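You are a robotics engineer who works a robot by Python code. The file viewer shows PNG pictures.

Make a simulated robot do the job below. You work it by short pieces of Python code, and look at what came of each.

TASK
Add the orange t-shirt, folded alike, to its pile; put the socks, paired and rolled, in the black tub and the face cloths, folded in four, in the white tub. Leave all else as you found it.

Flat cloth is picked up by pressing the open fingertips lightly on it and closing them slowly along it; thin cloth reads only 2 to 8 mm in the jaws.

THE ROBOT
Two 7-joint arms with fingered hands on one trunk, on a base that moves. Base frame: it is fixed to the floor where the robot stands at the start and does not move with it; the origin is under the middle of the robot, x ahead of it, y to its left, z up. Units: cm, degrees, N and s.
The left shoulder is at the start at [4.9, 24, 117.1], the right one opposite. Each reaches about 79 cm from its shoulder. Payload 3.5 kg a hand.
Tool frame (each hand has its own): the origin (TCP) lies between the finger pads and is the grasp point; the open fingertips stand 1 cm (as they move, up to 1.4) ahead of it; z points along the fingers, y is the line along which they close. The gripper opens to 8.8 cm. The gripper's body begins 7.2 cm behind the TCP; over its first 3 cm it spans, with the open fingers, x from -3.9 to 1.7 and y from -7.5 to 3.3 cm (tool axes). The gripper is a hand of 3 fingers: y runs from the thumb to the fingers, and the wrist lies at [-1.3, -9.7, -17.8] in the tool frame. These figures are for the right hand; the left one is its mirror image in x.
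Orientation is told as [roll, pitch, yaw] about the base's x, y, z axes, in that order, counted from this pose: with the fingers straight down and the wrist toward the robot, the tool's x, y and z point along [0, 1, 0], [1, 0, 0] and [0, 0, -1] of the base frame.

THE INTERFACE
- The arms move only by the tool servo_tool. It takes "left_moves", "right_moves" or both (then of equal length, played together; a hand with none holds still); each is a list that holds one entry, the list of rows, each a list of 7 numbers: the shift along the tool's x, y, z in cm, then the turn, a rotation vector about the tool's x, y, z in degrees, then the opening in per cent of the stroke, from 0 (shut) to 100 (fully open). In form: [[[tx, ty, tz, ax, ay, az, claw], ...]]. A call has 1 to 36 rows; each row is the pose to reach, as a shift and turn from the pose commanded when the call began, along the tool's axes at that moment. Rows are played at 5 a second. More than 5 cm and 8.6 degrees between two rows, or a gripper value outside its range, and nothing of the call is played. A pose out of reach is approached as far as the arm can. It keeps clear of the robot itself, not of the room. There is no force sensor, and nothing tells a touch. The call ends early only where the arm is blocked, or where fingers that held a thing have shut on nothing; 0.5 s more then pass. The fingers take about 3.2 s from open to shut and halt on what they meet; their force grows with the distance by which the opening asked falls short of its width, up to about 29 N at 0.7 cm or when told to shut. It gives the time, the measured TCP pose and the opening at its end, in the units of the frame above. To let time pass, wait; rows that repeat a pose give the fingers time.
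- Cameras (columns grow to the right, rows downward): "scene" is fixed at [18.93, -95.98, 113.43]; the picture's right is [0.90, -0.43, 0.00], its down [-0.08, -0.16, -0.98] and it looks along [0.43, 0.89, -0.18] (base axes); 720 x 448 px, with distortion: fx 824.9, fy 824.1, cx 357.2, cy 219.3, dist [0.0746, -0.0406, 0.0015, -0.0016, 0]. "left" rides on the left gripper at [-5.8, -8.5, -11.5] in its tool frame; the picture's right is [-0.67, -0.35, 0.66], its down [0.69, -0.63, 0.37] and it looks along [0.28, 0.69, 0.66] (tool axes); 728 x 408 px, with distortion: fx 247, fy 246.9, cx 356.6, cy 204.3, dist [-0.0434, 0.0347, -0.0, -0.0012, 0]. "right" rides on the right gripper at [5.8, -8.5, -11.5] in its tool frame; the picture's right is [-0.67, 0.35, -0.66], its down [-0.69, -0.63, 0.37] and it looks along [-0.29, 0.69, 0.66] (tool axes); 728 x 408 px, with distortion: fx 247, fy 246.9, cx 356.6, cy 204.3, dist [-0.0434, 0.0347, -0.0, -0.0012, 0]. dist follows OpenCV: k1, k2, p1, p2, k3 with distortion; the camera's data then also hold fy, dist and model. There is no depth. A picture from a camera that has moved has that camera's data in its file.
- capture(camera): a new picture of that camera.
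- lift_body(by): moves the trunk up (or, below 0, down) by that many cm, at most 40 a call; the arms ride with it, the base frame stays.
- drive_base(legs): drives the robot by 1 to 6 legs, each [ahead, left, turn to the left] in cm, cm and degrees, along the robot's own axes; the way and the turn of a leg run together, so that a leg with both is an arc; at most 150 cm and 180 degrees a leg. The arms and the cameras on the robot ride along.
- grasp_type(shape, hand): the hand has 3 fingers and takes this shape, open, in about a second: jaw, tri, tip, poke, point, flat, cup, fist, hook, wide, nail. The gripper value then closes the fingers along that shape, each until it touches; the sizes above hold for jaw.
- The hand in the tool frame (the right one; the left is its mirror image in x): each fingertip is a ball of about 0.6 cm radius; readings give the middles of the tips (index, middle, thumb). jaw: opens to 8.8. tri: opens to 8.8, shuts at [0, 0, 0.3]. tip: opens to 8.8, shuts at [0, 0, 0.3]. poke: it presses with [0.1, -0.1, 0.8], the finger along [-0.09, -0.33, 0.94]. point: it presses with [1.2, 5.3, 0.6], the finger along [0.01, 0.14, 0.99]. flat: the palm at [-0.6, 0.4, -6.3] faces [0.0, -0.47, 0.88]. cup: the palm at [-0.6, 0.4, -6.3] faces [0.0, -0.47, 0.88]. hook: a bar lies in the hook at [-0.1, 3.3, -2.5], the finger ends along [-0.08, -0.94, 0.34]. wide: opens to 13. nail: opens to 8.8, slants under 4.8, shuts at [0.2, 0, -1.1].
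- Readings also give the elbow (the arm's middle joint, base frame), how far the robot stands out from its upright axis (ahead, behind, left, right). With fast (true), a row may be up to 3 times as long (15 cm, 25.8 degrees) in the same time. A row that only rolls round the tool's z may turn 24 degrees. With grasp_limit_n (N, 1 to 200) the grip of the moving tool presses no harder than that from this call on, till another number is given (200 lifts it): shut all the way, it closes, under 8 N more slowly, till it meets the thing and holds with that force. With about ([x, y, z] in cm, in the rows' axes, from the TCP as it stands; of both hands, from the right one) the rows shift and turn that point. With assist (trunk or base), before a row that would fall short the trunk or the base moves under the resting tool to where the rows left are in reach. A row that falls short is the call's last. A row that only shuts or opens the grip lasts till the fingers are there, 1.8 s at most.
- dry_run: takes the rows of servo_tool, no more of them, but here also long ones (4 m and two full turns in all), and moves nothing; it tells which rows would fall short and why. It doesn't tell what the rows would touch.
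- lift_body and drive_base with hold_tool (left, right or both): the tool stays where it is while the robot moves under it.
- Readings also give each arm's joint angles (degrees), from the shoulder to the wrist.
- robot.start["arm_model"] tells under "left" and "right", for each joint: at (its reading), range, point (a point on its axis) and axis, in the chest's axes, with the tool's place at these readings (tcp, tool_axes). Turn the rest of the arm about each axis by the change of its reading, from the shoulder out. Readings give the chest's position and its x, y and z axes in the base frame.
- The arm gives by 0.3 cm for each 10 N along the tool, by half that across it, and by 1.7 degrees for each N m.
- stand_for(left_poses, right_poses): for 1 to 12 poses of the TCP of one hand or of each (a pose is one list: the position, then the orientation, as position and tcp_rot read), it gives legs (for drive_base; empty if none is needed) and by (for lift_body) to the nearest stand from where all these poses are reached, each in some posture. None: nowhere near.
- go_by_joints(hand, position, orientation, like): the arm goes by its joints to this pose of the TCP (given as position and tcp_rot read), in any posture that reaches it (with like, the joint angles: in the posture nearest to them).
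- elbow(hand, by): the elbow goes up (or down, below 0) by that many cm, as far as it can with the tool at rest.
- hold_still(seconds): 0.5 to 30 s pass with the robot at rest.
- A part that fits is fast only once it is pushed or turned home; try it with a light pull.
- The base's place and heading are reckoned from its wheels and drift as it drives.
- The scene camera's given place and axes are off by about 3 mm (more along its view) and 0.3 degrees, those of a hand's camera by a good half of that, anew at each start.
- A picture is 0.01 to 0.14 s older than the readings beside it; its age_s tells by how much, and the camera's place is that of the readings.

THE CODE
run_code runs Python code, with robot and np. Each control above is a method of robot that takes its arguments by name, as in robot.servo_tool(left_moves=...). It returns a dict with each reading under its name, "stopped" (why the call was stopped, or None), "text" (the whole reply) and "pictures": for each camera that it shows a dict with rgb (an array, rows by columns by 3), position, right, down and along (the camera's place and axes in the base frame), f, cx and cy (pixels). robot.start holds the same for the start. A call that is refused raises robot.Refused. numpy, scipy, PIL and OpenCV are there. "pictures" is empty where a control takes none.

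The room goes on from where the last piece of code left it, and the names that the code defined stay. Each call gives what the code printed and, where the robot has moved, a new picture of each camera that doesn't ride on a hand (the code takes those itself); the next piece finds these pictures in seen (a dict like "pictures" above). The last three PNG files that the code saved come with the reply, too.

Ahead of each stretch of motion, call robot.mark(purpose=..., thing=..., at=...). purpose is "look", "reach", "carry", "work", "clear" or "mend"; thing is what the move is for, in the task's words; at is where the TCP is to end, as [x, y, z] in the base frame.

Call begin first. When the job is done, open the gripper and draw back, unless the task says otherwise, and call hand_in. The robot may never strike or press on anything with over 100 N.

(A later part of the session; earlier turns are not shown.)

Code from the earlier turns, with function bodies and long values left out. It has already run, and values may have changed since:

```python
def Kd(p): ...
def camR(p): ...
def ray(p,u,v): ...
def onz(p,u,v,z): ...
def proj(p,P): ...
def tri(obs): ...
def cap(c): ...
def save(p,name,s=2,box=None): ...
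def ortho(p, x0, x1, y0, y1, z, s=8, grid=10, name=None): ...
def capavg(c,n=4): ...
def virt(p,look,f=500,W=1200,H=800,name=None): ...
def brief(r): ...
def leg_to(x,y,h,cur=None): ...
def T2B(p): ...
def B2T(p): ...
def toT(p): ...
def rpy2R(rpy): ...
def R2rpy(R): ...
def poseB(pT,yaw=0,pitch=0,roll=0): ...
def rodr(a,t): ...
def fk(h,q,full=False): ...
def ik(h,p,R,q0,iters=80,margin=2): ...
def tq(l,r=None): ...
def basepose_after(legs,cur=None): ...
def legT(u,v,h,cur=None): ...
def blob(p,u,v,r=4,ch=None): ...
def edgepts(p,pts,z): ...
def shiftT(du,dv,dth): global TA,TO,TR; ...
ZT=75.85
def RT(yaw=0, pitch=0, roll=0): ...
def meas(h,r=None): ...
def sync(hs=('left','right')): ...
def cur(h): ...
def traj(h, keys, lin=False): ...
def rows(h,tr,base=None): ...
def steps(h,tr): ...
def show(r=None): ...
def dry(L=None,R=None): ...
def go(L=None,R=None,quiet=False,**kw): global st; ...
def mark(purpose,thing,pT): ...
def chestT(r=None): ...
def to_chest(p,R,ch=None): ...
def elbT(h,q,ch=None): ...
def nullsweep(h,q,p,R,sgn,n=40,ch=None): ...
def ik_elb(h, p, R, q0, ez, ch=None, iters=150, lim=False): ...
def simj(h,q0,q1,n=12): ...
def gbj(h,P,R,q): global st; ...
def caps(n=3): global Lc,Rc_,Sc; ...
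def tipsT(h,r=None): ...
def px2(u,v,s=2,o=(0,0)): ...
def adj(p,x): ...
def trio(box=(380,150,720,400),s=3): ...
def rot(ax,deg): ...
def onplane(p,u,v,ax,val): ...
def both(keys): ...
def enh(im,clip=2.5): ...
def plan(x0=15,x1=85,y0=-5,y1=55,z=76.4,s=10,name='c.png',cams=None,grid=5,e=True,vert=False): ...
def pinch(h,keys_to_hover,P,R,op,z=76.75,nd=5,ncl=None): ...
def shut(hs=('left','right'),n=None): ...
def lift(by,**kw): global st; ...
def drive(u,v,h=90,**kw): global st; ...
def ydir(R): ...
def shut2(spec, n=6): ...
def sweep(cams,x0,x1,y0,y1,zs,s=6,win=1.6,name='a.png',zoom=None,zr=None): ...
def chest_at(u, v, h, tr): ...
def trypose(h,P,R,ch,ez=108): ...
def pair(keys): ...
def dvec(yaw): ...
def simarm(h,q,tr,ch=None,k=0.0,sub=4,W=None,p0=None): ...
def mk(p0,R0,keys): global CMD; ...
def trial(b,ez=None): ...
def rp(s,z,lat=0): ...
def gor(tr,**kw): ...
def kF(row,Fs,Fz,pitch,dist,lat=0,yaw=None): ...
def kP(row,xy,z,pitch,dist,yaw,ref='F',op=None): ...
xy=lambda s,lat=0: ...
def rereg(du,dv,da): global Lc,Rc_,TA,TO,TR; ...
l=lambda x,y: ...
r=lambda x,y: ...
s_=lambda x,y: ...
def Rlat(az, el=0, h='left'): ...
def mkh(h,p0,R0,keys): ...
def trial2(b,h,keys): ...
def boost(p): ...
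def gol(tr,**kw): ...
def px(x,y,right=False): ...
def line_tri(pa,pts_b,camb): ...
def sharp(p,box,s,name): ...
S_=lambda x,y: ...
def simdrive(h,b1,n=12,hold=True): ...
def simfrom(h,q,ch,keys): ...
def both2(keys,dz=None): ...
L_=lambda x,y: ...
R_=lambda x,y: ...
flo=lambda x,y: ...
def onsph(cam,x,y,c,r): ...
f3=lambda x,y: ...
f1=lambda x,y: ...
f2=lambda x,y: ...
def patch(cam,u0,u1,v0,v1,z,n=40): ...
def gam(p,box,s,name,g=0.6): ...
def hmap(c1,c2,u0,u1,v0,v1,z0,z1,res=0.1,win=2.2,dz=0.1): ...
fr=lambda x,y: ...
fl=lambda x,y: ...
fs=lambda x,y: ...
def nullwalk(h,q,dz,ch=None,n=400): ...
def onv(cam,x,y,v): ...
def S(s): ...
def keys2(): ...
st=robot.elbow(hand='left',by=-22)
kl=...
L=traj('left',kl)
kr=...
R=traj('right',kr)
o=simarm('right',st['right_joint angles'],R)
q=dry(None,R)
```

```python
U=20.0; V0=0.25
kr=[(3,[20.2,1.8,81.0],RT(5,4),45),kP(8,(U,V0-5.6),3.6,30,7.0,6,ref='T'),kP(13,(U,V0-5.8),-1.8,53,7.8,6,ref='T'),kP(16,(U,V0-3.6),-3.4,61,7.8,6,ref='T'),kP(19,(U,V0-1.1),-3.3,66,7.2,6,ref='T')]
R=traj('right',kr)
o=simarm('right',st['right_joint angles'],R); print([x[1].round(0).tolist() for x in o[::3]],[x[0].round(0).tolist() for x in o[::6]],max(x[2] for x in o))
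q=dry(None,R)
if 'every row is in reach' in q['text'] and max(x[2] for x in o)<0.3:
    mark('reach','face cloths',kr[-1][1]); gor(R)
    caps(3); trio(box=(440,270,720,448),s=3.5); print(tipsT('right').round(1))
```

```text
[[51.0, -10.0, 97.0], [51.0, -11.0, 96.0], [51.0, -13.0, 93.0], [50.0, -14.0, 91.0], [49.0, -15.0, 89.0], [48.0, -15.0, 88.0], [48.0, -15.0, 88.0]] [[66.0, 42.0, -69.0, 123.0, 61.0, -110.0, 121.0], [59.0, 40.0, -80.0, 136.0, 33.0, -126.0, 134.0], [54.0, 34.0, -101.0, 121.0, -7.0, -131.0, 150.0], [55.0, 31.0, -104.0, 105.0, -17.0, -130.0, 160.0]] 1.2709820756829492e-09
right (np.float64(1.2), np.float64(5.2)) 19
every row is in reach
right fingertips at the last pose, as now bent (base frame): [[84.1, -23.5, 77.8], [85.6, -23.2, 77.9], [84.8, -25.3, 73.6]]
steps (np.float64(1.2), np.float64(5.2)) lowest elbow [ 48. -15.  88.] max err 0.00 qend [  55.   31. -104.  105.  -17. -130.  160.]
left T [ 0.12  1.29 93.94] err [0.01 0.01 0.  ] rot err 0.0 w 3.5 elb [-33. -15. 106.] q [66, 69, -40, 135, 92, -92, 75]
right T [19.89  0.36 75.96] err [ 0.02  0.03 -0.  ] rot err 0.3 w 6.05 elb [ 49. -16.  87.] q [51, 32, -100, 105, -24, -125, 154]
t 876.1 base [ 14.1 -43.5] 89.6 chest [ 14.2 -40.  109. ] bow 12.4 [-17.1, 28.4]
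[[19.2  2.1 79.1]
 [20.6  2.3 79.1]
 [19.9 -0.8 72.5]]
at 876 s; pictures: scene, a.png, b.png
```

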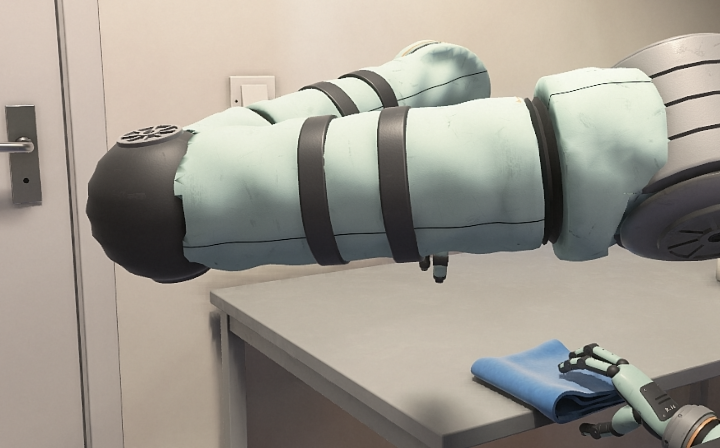

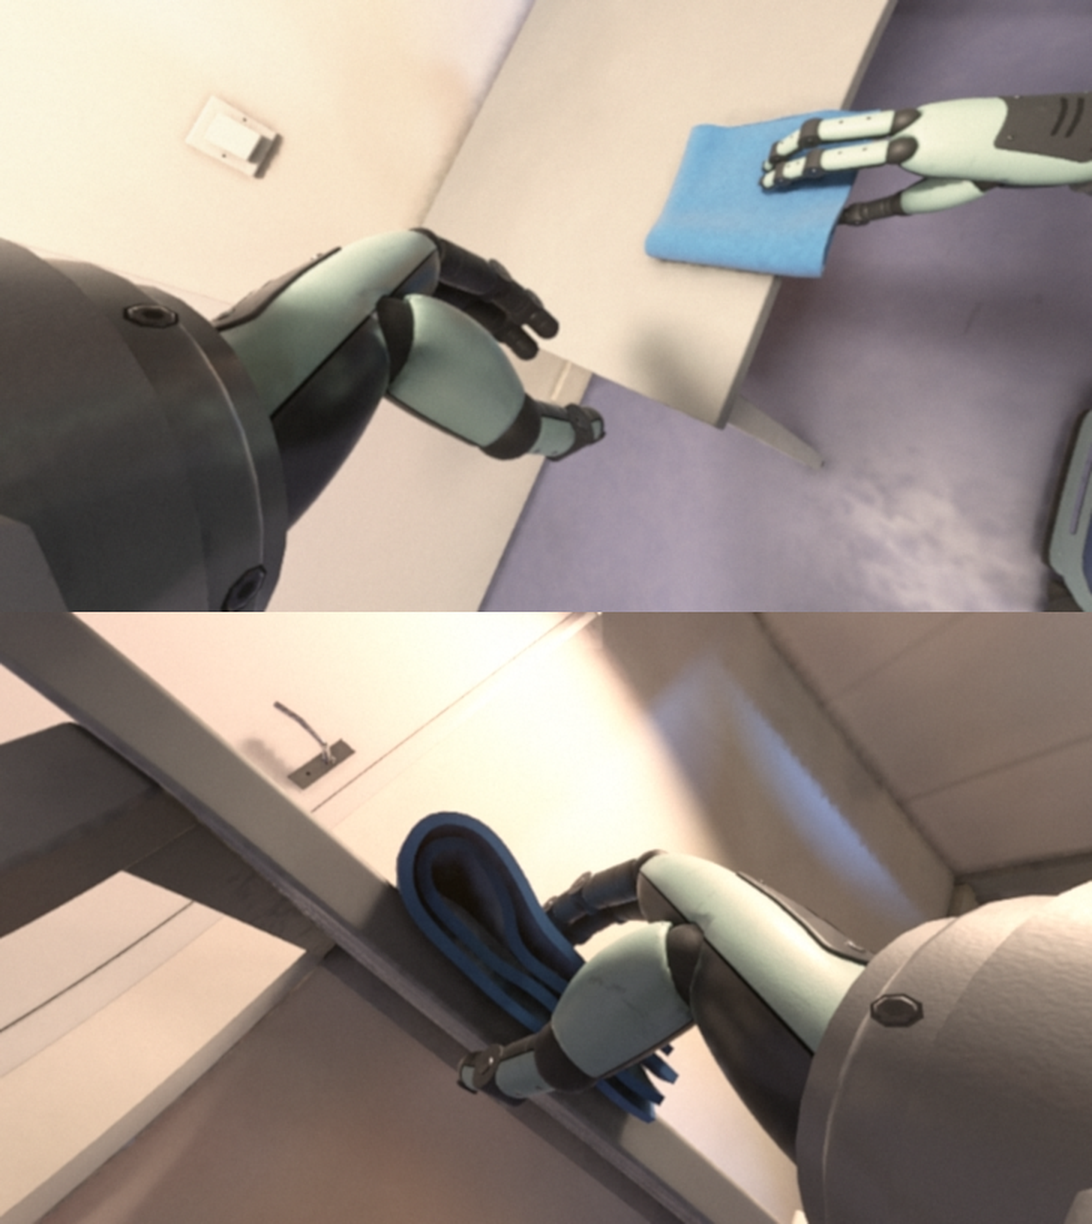

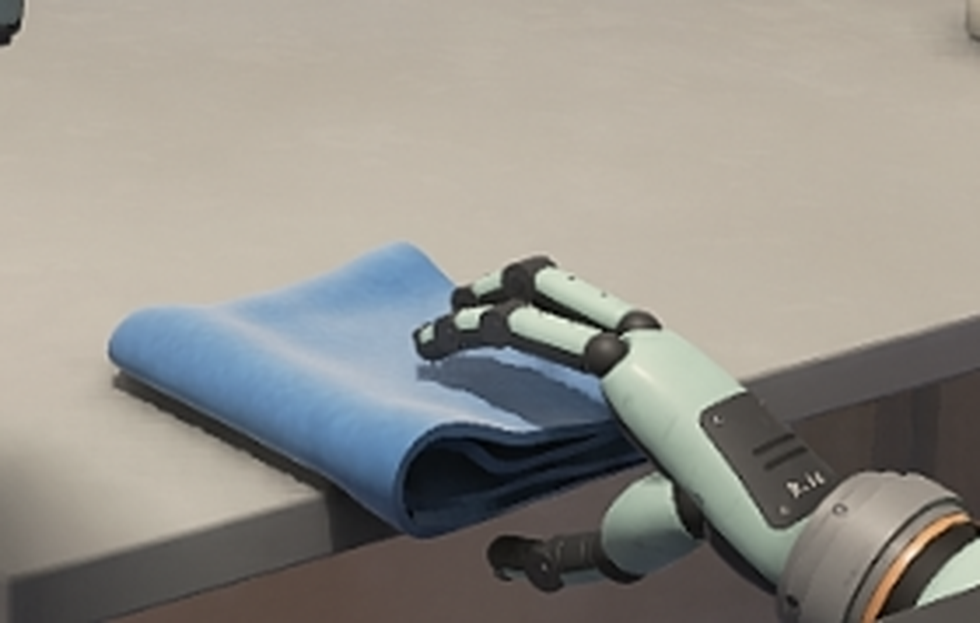

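```python
U=20.2
kr=[kP(4,(U,V0-0.8),-0.6,65,5.2,6,ref='T'),kP(7,(U,V0-0.8),1.0,64,4.8,6,ref='T'),kP(11,(U,V0+0.7),1.3,62,4.4,6,ref='T'),kP(15,(U,V0+0.7),1.3,62,2.8,6,ref='T'),kP(18,(U,V0+0.7),1.3,62,2.5,6,ref='T',op=0),kP(20,(U,V0+0.7),1.3,62,2.5,6,ref='T',op=0)]
R=traj('right',kr)
q=dry(None,R)
if 'every row is in reach' in q['text']:
    mark('reach','face cloths',kr[-1][1]); gor(R,grasp_limit_n=14)
    caps(3); trio(box=(440,270,720,448),s=3.5); print(st['right_fingertips'])
```

```text
right (np.float64(0.6), np.float64(0.5)) 20
every row is in reach
right fingertips at the last pose, as now bent (base frame): [[84.2, -21.7, 81.4], [85.6, -21.5, 81.4], [85.2, -25.0, 75.1]]
steps (np.float64(0.6), np.float64(0.5)) lowest elbow [ 49. -16.  88.] max err 0.00 qend [  54.   35.  -98.  113.  -18. -123.  150.]
left T [ 0.12  1.29 93.95] err [0.01 0.01 0.01] rot err 0.0 w 3.5 elb [-33. -15. 106.] q [66, 69, -40, 135, 92, -92, 75]
right T [20.29  1.23 78.37] err [ 0.13 -0.04 -0.02] rot err 0.2 w 1.18 elb [ 50. -15.  89.] q [54, 36, -98, 113, -19, -123, 149]
t 881.5 base [ 14.1 -43.5] 89.7 chest [ 14.2 -40.  109. ] bow 12.4 [-17.1, 28.4]
[[0.47, 0.98, 0.24], [-0.92, 0.96, 0.16], [0.11, -0.86, 0.18]]
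at 882 s; pictures: scene, a.png, b.png
```

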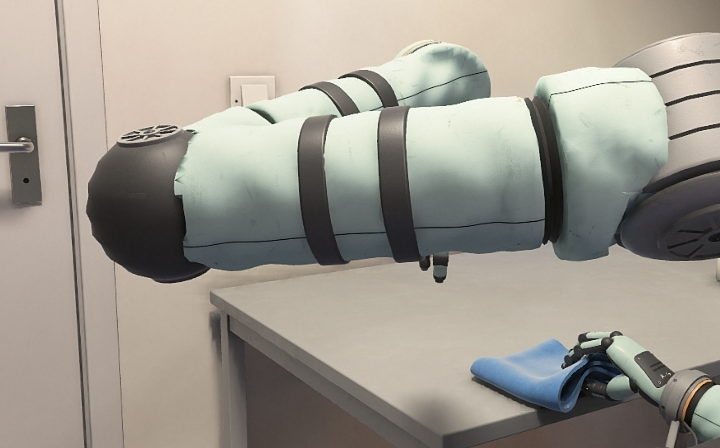

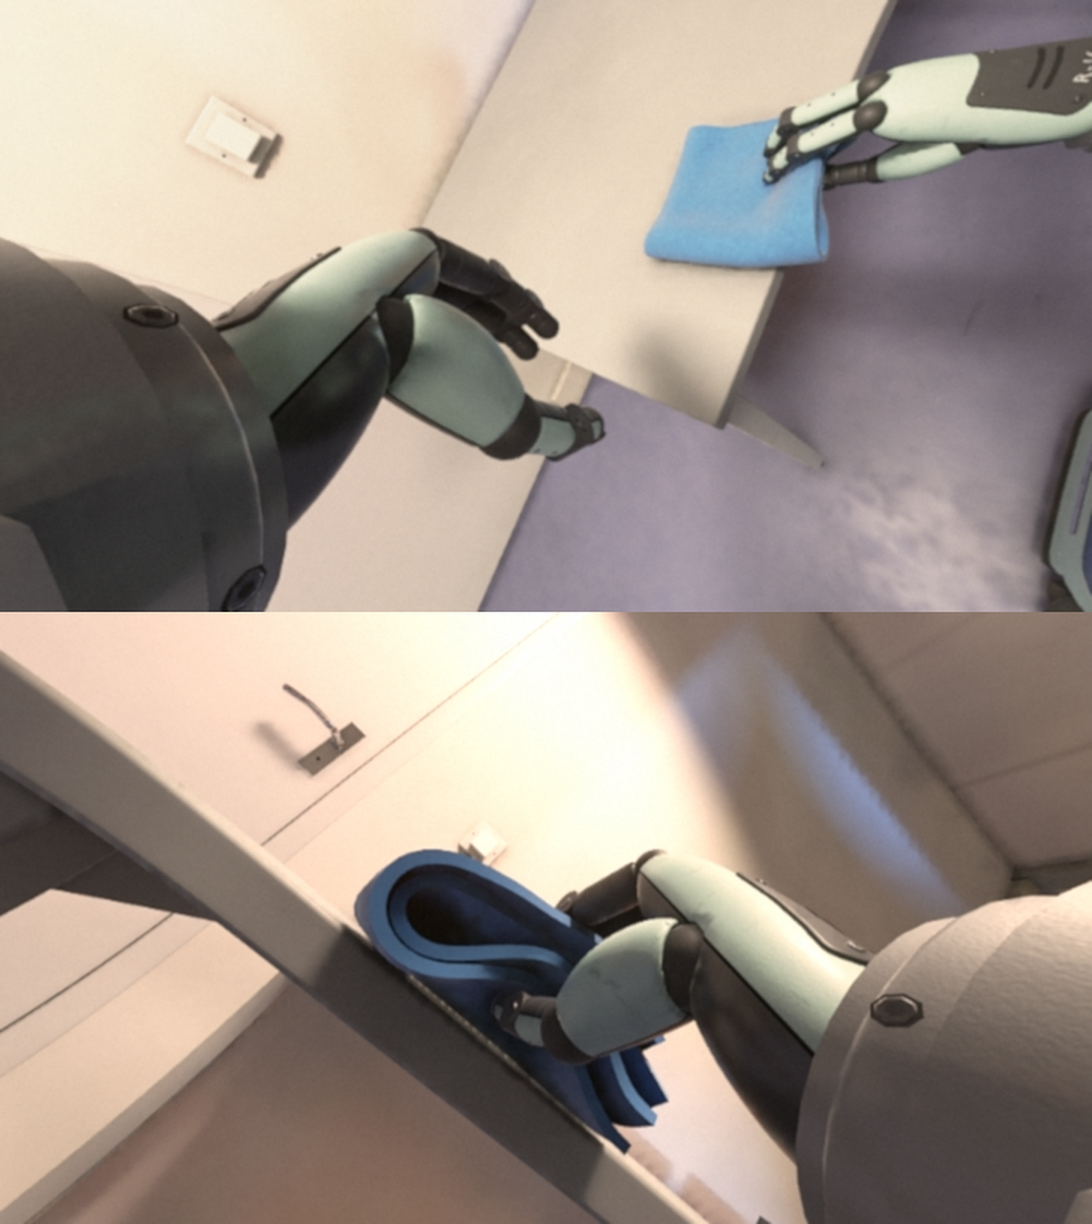

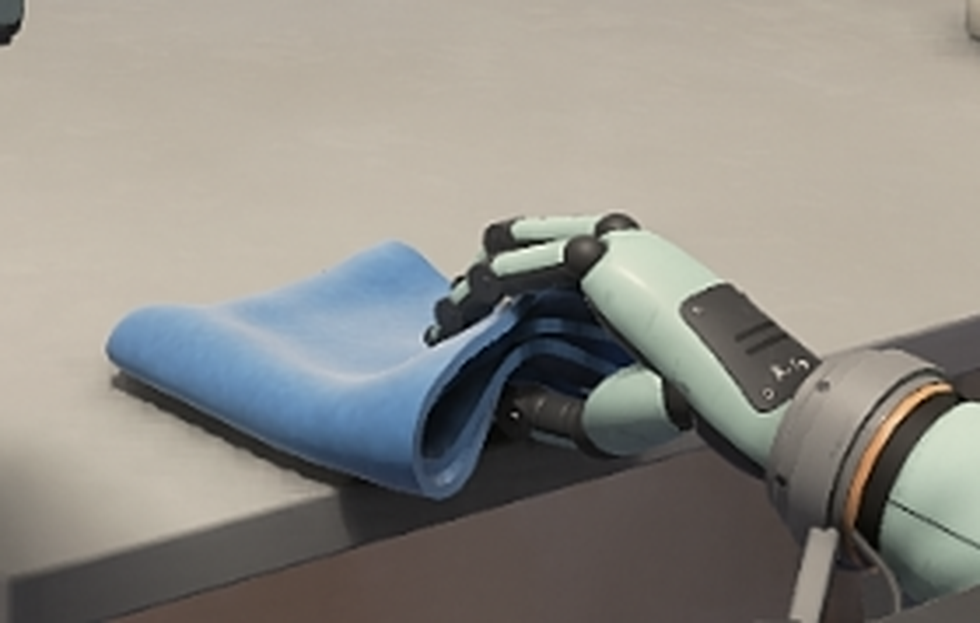

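```python
kr=[(4,[20.3,2.2,81.5],RT(6,54),0),(10,[22,6,89],RT(6,33),0),(15,[27,10,96],RT(6,18),0),(21,[39,14.5,100],RT(5,16),0),(27,[51,17,101],RT(4,20),0)]
R=traj('right',kr)
q=dry(None,R)
o=simarm('right',st['right_joint angles'],R); print([x[1].round(0).tolist() for x in o[::4]],o[-1][0].round(0))
if 'every row is in reach' in q['text']:
    mark('carry','face cloths',[88.5,19.5,101])
    if gor(R):
        drive(51.5,-41,90); show()
    caps(3); trio(box=(540,140,720,380),s=4); plan(70,110,0,35,z=84.5,s=14,name='c.png',cams=[Rc_])
```

```text
right (np.float64(2.4), np.float64(3.5)) 27
every row is in reach
right fingertips at the last pose, as now bent (base frame): [[114.7, -5.9, 101.1], [116.1, -5.8, 101.2], [115.3, -7.7, 100.6]]
[[50.0, -15.0, 90.0], [51.0, -13.0, 93.0], [53.0, -11.0, 98.0], [56.0, -10.0, 105.0], [60.0, -13.0, 110.0], [63.0, -18.0, 112.0], [65.0, -22.0, 113.0]] [ 70.  93. -52. 106.  77. -49.  57.]
steps (np.float64(2.4), np.float64(3.5)) lowest elbow [ 50. -15.  90.] max err 0.00 qend [ 70.  93. -52. 106.  77. -49.  57.]
left T [ 0.22  1.3  93.96] err [0.1  0.02 0.02] rot err 0.0 w 3.5 elb [-33. -15. 106.] q [66, 69, -40, 135, 92, -92, 76]
right T [ 51.07  16.97 100.98] err [ 0.07 -0.03 -0.02] rot err 0.2 w 0.92 elb [ 66. -24. 114.] q [70, 94, -52, 107, 77, -49, 57]
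t 888.1 base [ 14.1 -43.5] 89.6 chest [ 14.3 -40.  109. ] bow 12.4 [-17.1, 28.4]
left T [37.79  3.76 93.98] err [0. 0. 0.] rot err 0.0 w 3.5 elb [  5. -13. 106.] q [66, 69, -40, 135, 92, -92, 76]
right T [ 88.66  19.37 100.95] err [0. 0. 0.] rot err 0.0 w 0.92 elb [103. -22. 114.] q [70, 94, -52, 107, 77, -48, 57]
t 890.9 base [ 51.9 -41.1] 89.4 chest [ 51.8 -37.5 109. ] bow 12.4 [-17.0, 28.4]
at 891 s; pictures: scene, a.png, b.png, c.png
```

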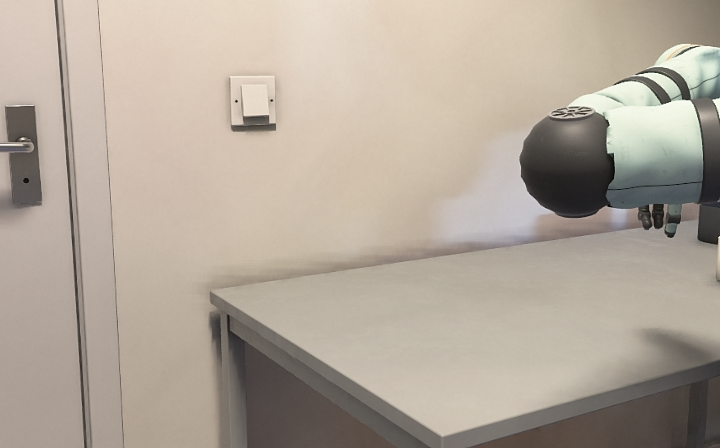

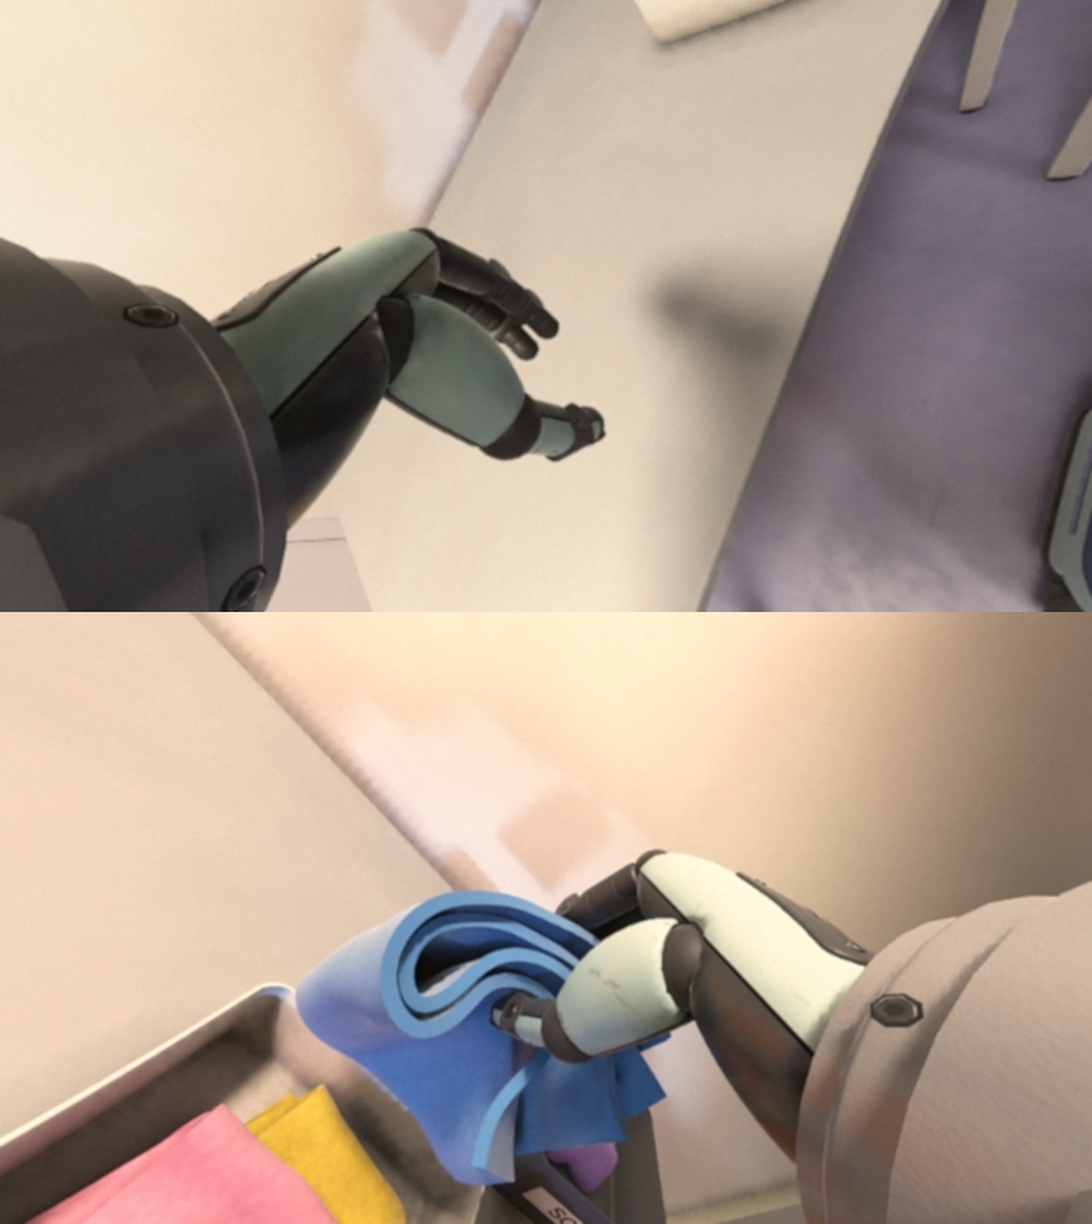

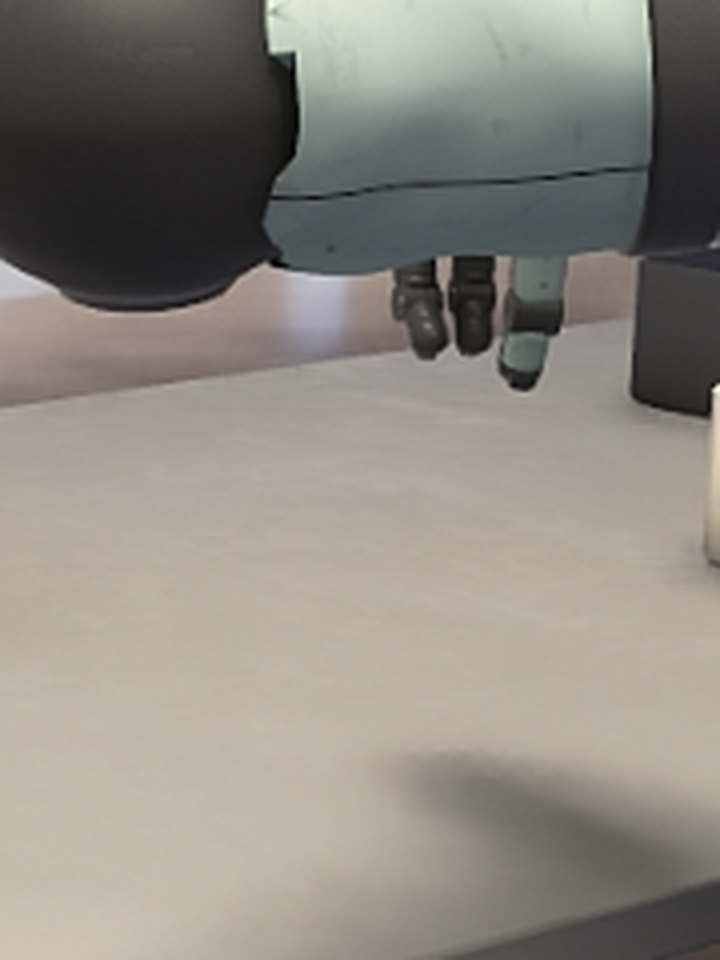

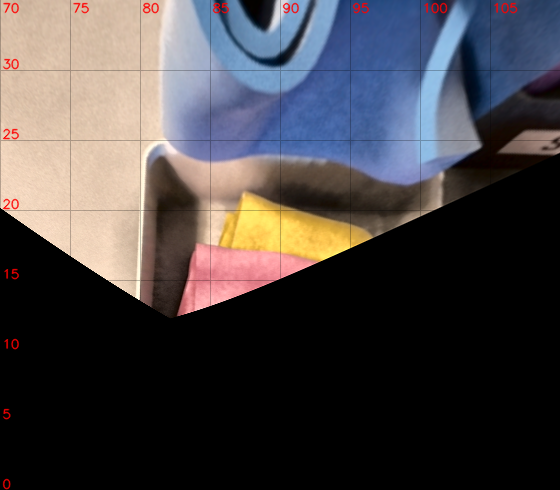

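```python
kr=[(6,[90.2,21.0,94.0],RT(3,26),0),(9,[90.3,21.0,91.3],RT(3,28),0),(12,[90.3,18.7,90.1],RT(3,28),0),(16,[90.5,15.0,88.4],RT(3,24),0),(20,[90.8,11.9,86.6],RT(3,18),0)]
R=traj('right',kr)
q=dry(None,R)
if 'every row is in reach' in q['text']:
    mark('carry','face cloths',kr[-1][1]); gor(R)
    caps(3); sharp(Rc_,(100,100,500,408),3,'a.png'); plan(70,110,0,35,z=82,s=14,name='c.png',cams=[Rc_])
```

```text
right (np.float64(1.4), np.float64(1.5)) 20
every row is in reach
right fingertips at the last pose, as now bent (base frame): [[154.5, -9.7, 86.7], [155.9, -9.6, 86.7], [155.2, -11.4, 86.2]]
steps (np.float64(1.4), np.float64(1.5)) lowest elbow [104. -22. 108.] max err 0.00 qend [ 40.  98. -48. 118.  37. -34.  83.]
left T [37.68  3.76 93.96] err [-0.11  0.   -0.02] rot err 0.1 w 3.5 elb [  5. -13. 106.] q [66, 69, -40, 135, 92, -92, 75]
right T [90.73 11.88 86.63] err [-0.07 -0.02  0.03] rot err 0.3 w 0.76 elb [105. -27. 112.] q [37, 98, -45, 118, 38, -34, 83]
t 897.4 base [ 51.8 -41.1] 89.4 chest [ 51.7 -37.6 109. ] bow 12.4 [-17.0, 28.4]
at 898 s; pictures: scene, a.png, c.png
```

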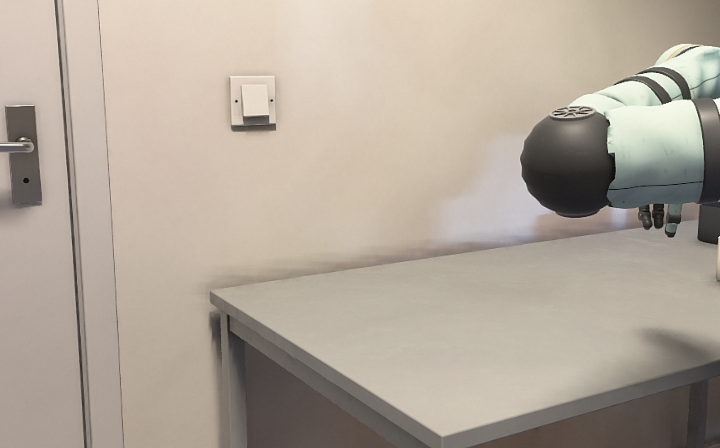

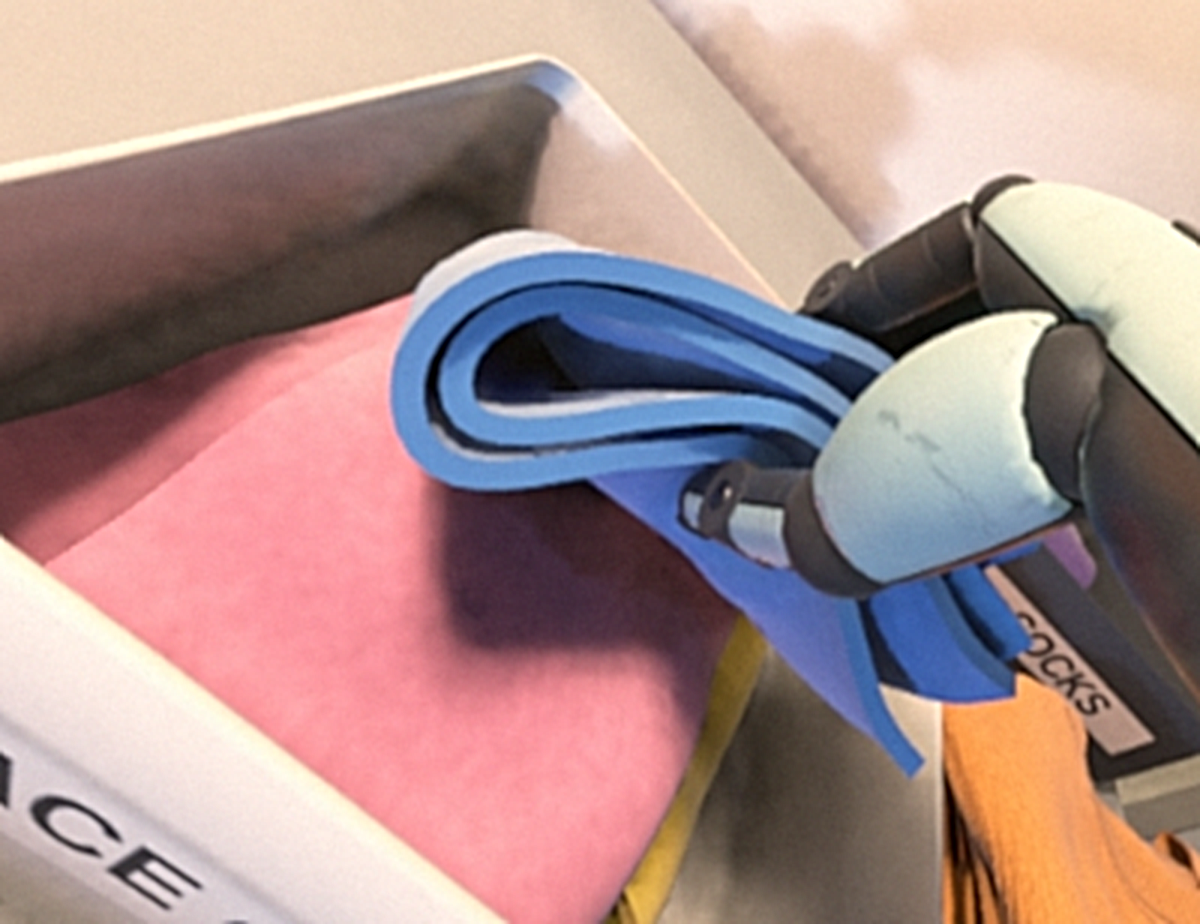

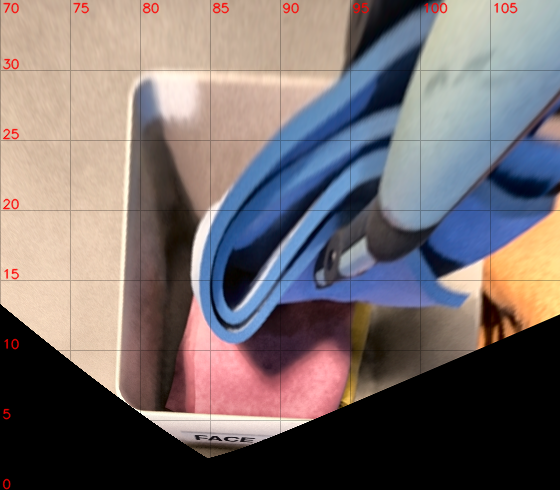

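```python
kr=[(3,[90.5,11.6,84.5],RT(3,20),0),(6,[90.1,12.2,82.7],RT(3,24),0)]
R=traj('right',kr)
q=dry(None,R)
if 'every row is in reach' in q['text']:
    mark('carry','face cloths',kr[-1][1]); gor(R)
    caps(3); sharp(Rc_,(100,100,500,408),3,'a.png'); print(tipsT('right').round(1))
    # where the near rim's top edge is now
    save(Rc_,'b.png',1.5)
```

```text
right (np.float64(0.8), np.float64(1.3)) 6
every row is in reach
right fingertips at the last pose, as now bent (base frame): [[153.7, -9.5, 82.8], [155.2, -9.4, 82.9], [154.5, -11.1, 82.2]]
steps (np.float64(0.8), np.float64(1.3)) lowest elbow [105. -27. 107.] max err 0.00 qend [ 27.  89. -39. 116.  15. -35.  95.]
left T [37.68  3.76 93.97] err [-0.11  0.   -0.01] rot err 0.0 w 3.5 elb [  5. -13. 106.] q [66, 69, -40, 135, 92, -92, 76]
right T [89.97 12.15 82.76] err [-0.13 -0.05  0.06] rot err 0.2 w 0.76 elb [105. -27. 107.] q [28, 91, -41, 117, 14, -36, 98]
t 899.1 base [ 51.8 -41.1] 89.4 chest [ 51.7 -37.6 108.9] bow 12.4 [-17.0, 28.4]
[[89.3 13.  82.8]
 [90.8 13.  83. ]
 [90.  11.3 82.2]]
at 899 s; pictures: scene, a.png, b.png
```

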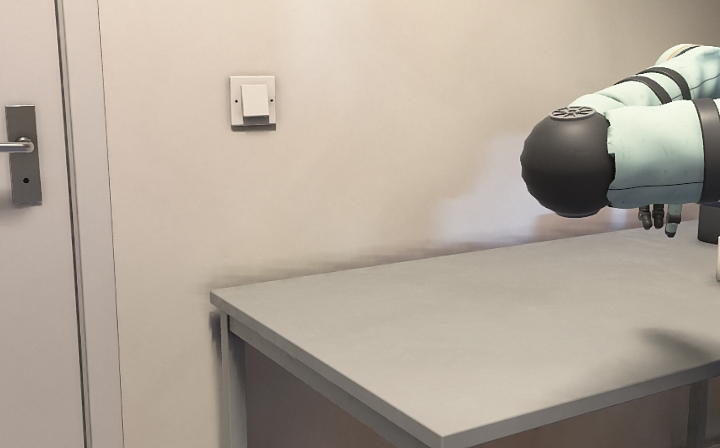

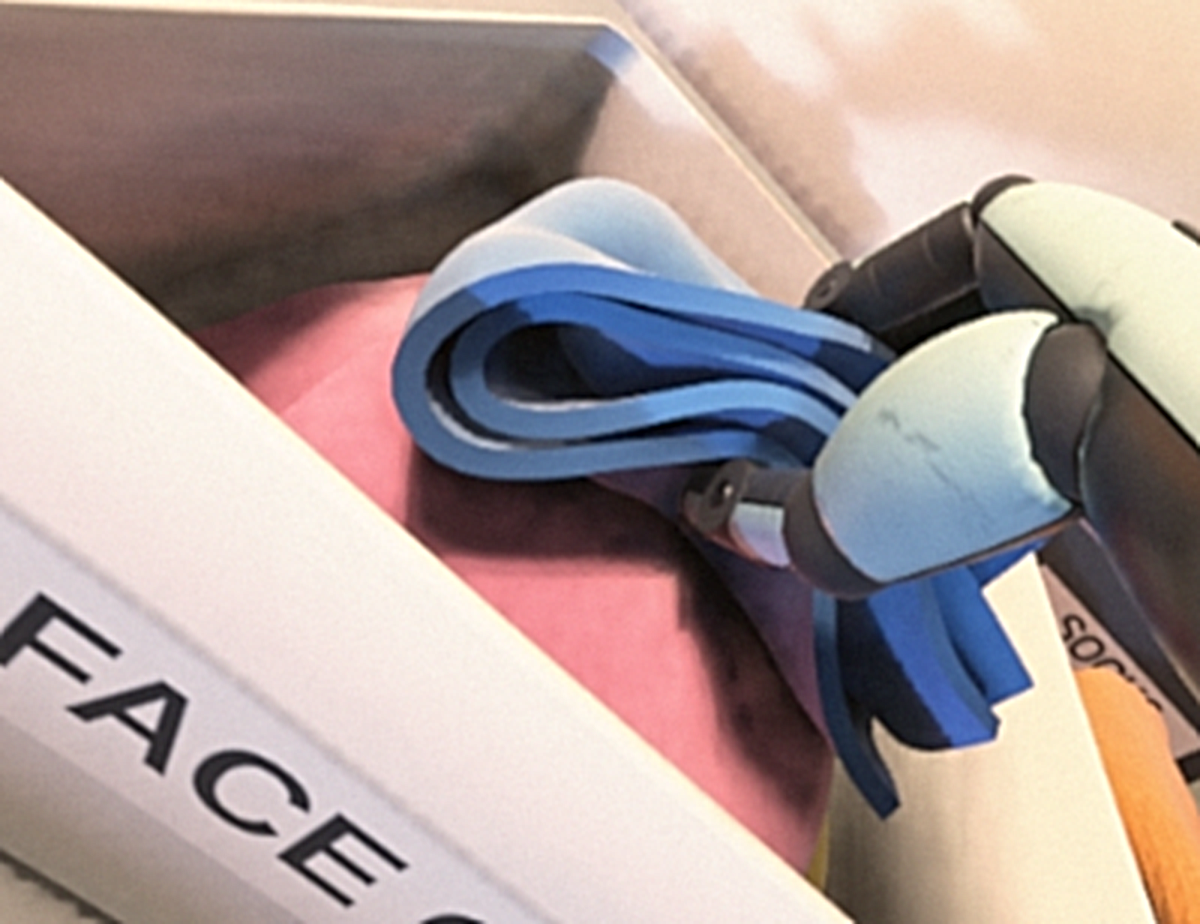

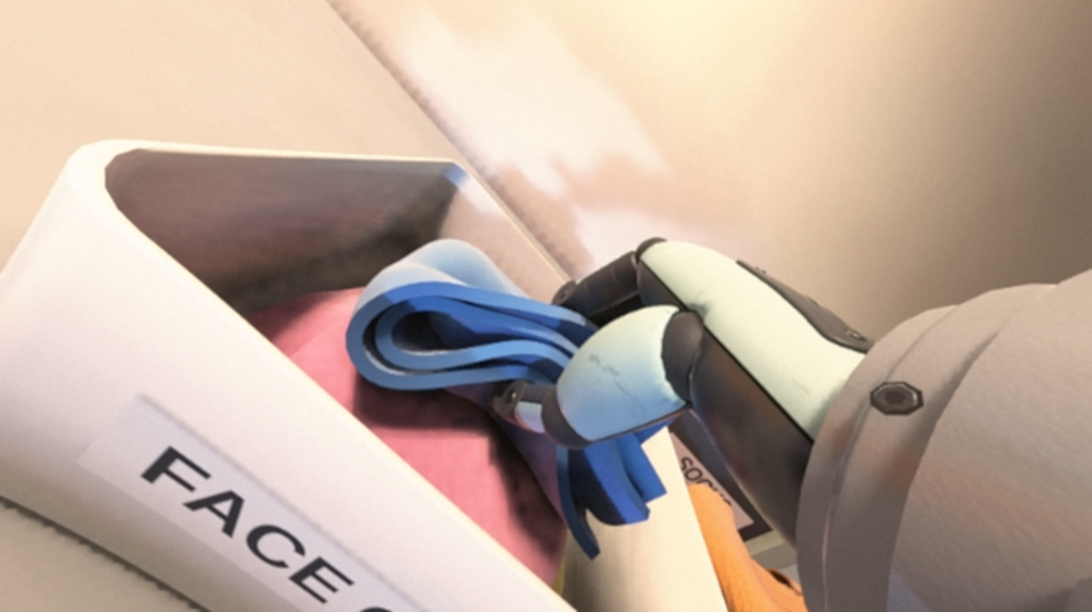

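```python
show()
caps(3)
sharp(Rc_,(0,0,728,408),2,'a.png')
sharp(Lc,(0,0,728,408),2,'b.png')
print(tipsT('right'))
```

```text
left T [37.68  3.76 93.97] err [-0.11  0.   -0.01] rot err 0.0 w 3.5 elb [  5. -13. 106.] q [66, 69, -40, 135, 92, -92, 76]
right T [89.97 12.15 82.76] err [-0.13 -0.05  0.06] rot err 0.2 w 0.76 elb [105. -27. 107.] q [28, 91, -41, 117, 14, -36, 98]
t 899.1 base [ 51.8 -41.1] 89.4 chest [ 51.7 -37.6 108.9] bow 12.4 [-17.0, 28.4]
[[89.27968831 12.97336495 82.84836575]
 [90.78043231 12.99536639 82.98937418]
 [90.01478767 11.26791254 82.15781452]]
at 900 s; pictures: a.png, b.png
```

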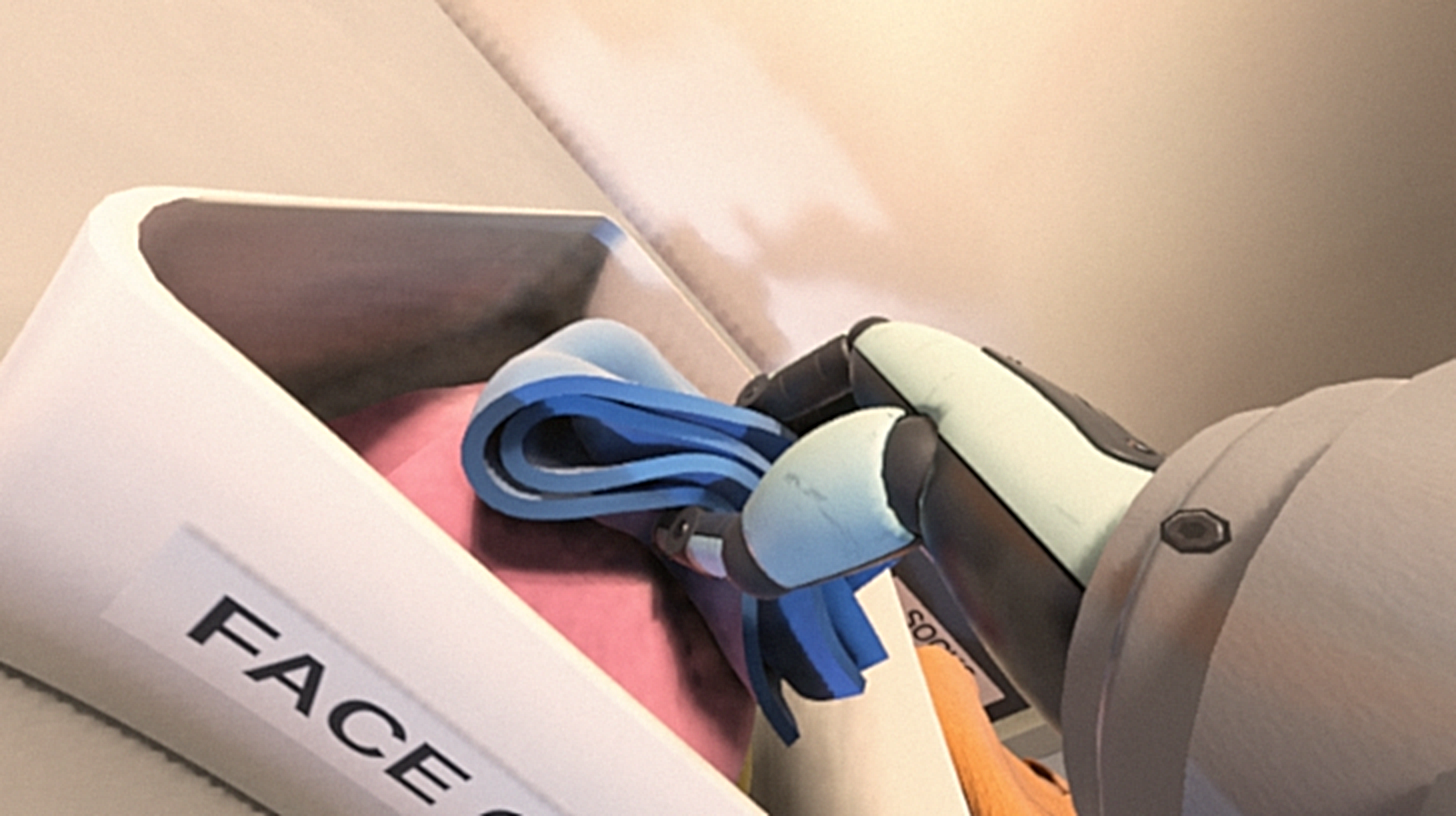

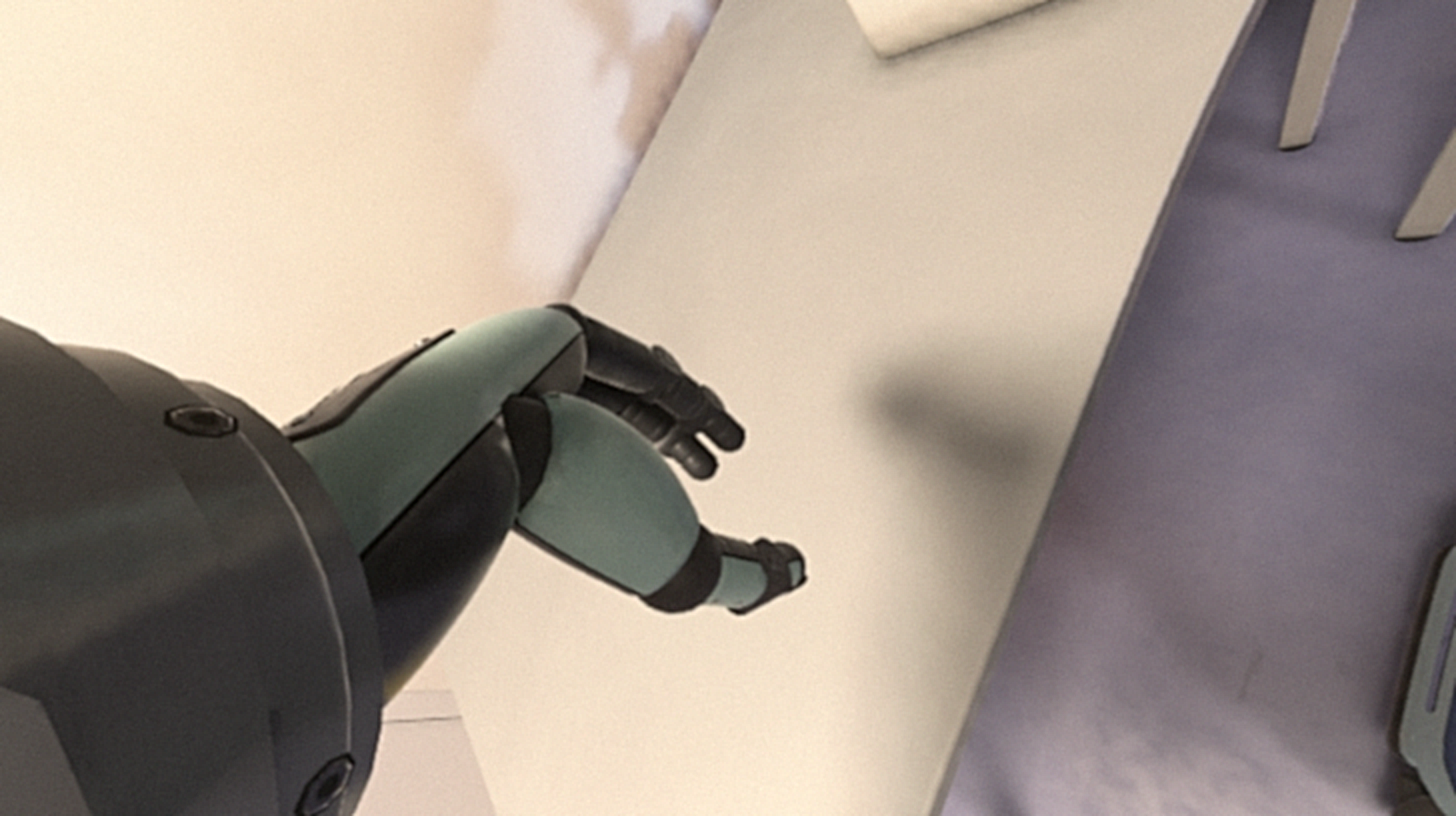

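```python
show()
ks=[kP(3,(90.0,11.4),6.15,25,4.0,3,ref='T'),kP(6,(90.0,11.2),6.1,25,6.0,3,ref='T'),kP(9,(90.1,9.0),82.2-ZT,22,6.0,3,ref='T')]
tr=traj('right',ks)
for k in ks: print(k[0],k[1].round(1),round(k[3],1))
q=dry(None,tr)
if 'every row is in reach' in q['text']:
    mark('clear','face cloths',ks[-1][1])
    gor(tr)
    caps(3); sharp(Rc_,(100,100,500,408),3,'a.png'); print(tipsT('right'))
```

```text
left T [37.68  3.76 93.97] err [-0.11  0.   -0.01] rot err 0.0 w 3.5 elb [  5. -13. 106.] q [66, 69, -40, 135, 92, -92, 76]
right T [89.97 12.15 82.76] err [-0.13 -0.05  0.06] rot err 0.2 w 0.76 elb [105. -27. 107.] q [28, 91, -41, 117, 14, -36, 98]
t 899.1 base [ 51.8 -41.1] 89.4 chest [ 51.7 -37.6 108.9] bow 12.4 [-17.0, 28.4]
3 [89.9 13.1 83.1] 32.2
6 [89.9 13.8 83.5] 54.9
9 [90.  11.7 83.6] 54.9
right (np.float64(1.1), np.float64(1.0)) 9
every row is in reach
right fingertips at the last pose, as now bent (base frame): [[153.6, -9.9, 83.7], [155.1, -9.9, 83.8], [154.3, -11.6, 83.1]]
steps (np.float64(1.1), np.float64(1.0)) lowest elbow [105. -26. 107.] max err 0.00 qend [ 31.  93. -43. 117.  20. -35.  95.]
left T [37.68  3.76 93.96] err [-0.11  0.   -0.02] rot err 0.1 w 3.5 elb [  5. -13. 106.] q [66, 69, -40, 135, 92, -92, 76]
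right T [89.96 11.68 83.68] err [-0.01  0.01  0.08] rot err 0.2 w 4.62 elb [105. -27. 109.] q [30, 93, -42, 118, 20, -36, 95]
t 902.8 base [ 51.8 -41.1] 89.4 chest [ 51.7 -37.5 108.9] bow 12.4 [-17.0, 28.4]
[[89.30076905 14.57639372 84.57814637]
 [90.65738886 14.67302232 84.42568131]
 [90.0944609   8.85289026 82.32637788]]
at 903 s; pictures: scene, a.png
```

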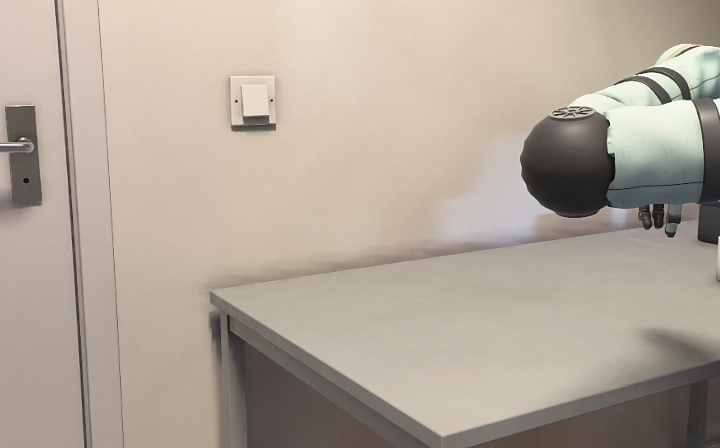

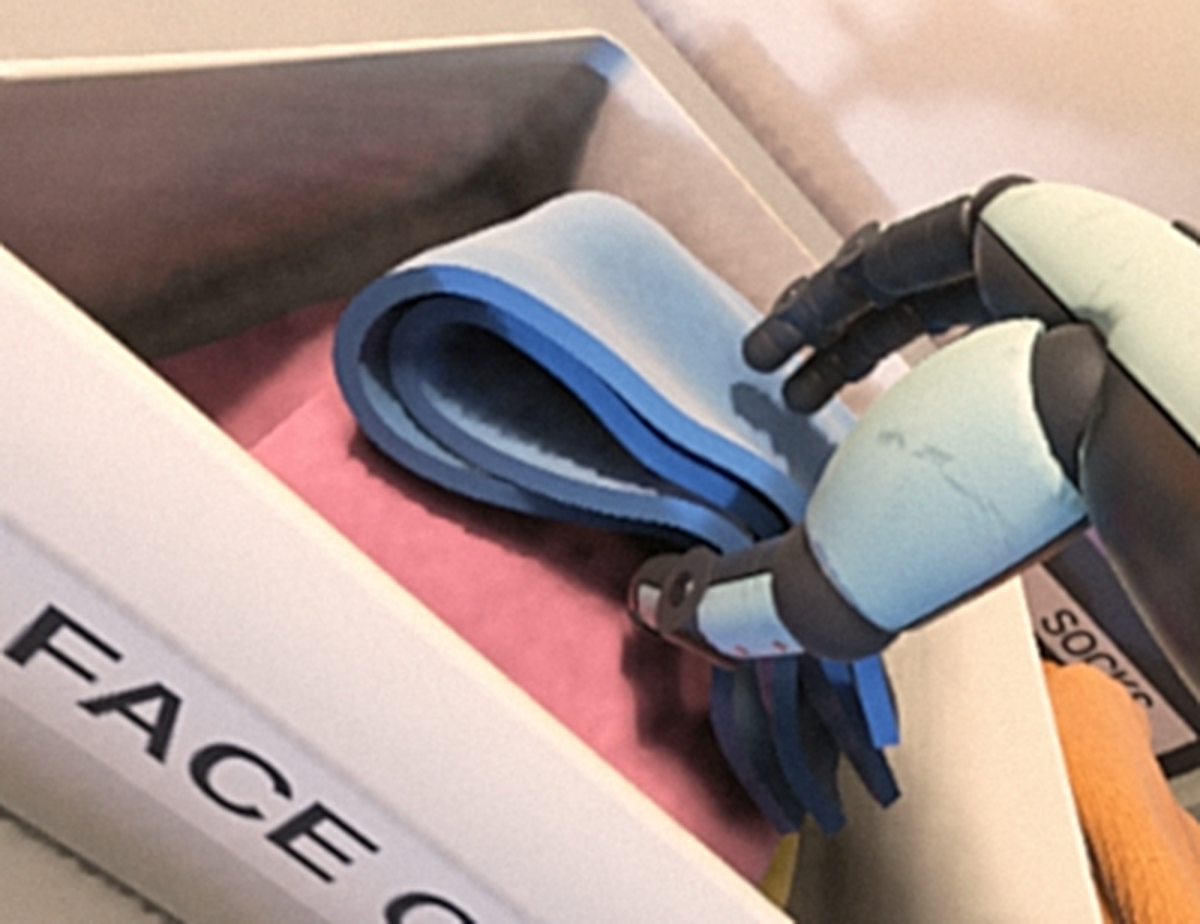

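```python
ks=[kP(2,(90.15,7.6),82.8-ZT,18,6.0,3,ref='T'),kP(4,(90.2,6.7),84.8-ZT,13,6.0,3,ref='T'),kP(6,(90.1,6.0),88-ZT,5,6.0,3,ref='T'),(11,(88,10,95),RT(3,-12),55)]
tr=traj('right',ks)
q=dry(None,tr)
if 'every row is in reach' in q['text']:
    mark('clear','face cloths',ks[-1][1])
    gor(tr)
    caps(3); sharp(Rc_,(100,100,500,408),3,'a.png'); plan(70,110,0,35,z=83,s=18,name='c.png',cams=[Rc_]); print(tipsT('right'))
```

```text
right (np.float64(1.5), np.float64(4.0)) 11
every row is in reach
right fingertips at the last pose, as now bent (base frame): [[151.6, -9.7, 94.1], [153.0, -9.6, 94.0], [152.6, -15.6, 95.4]]
steps (np.float64(1.5), np.float64(4.0)) lowest elbow [105. -26. 109.] max err 0.00 qend [ 70.  92. -51. 108. 109. -83.  57.]
left T [37.68  3.76 93.96] err [-0.11  0.   -0.02] rot err 0.1 w 3.5 elb [  5. -13. 106.] q [66, 69, -40, 135, 92, -92, 76]
right T [88.01 10.   94.94] err [ 0.01  0.   -0.06] rot err 0.2 w 4.62 elb [103. -21. 114.] q [68, 92, -49, 108, 109, -83, 57]
t 906.1 base [ 51.8 -41.1] 89.4 chest [ 51.7 -37.5 108.9] bow 12.4 [-17.0, 28.4]
[[87.33745717 12.89743916 94.03666191]
 [88.69874683 12.91101177 93.89628298]
 [88.17572206  6.90834445 95.41032729]]
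at 906 s; pictures: scene, a.png, c.png
```

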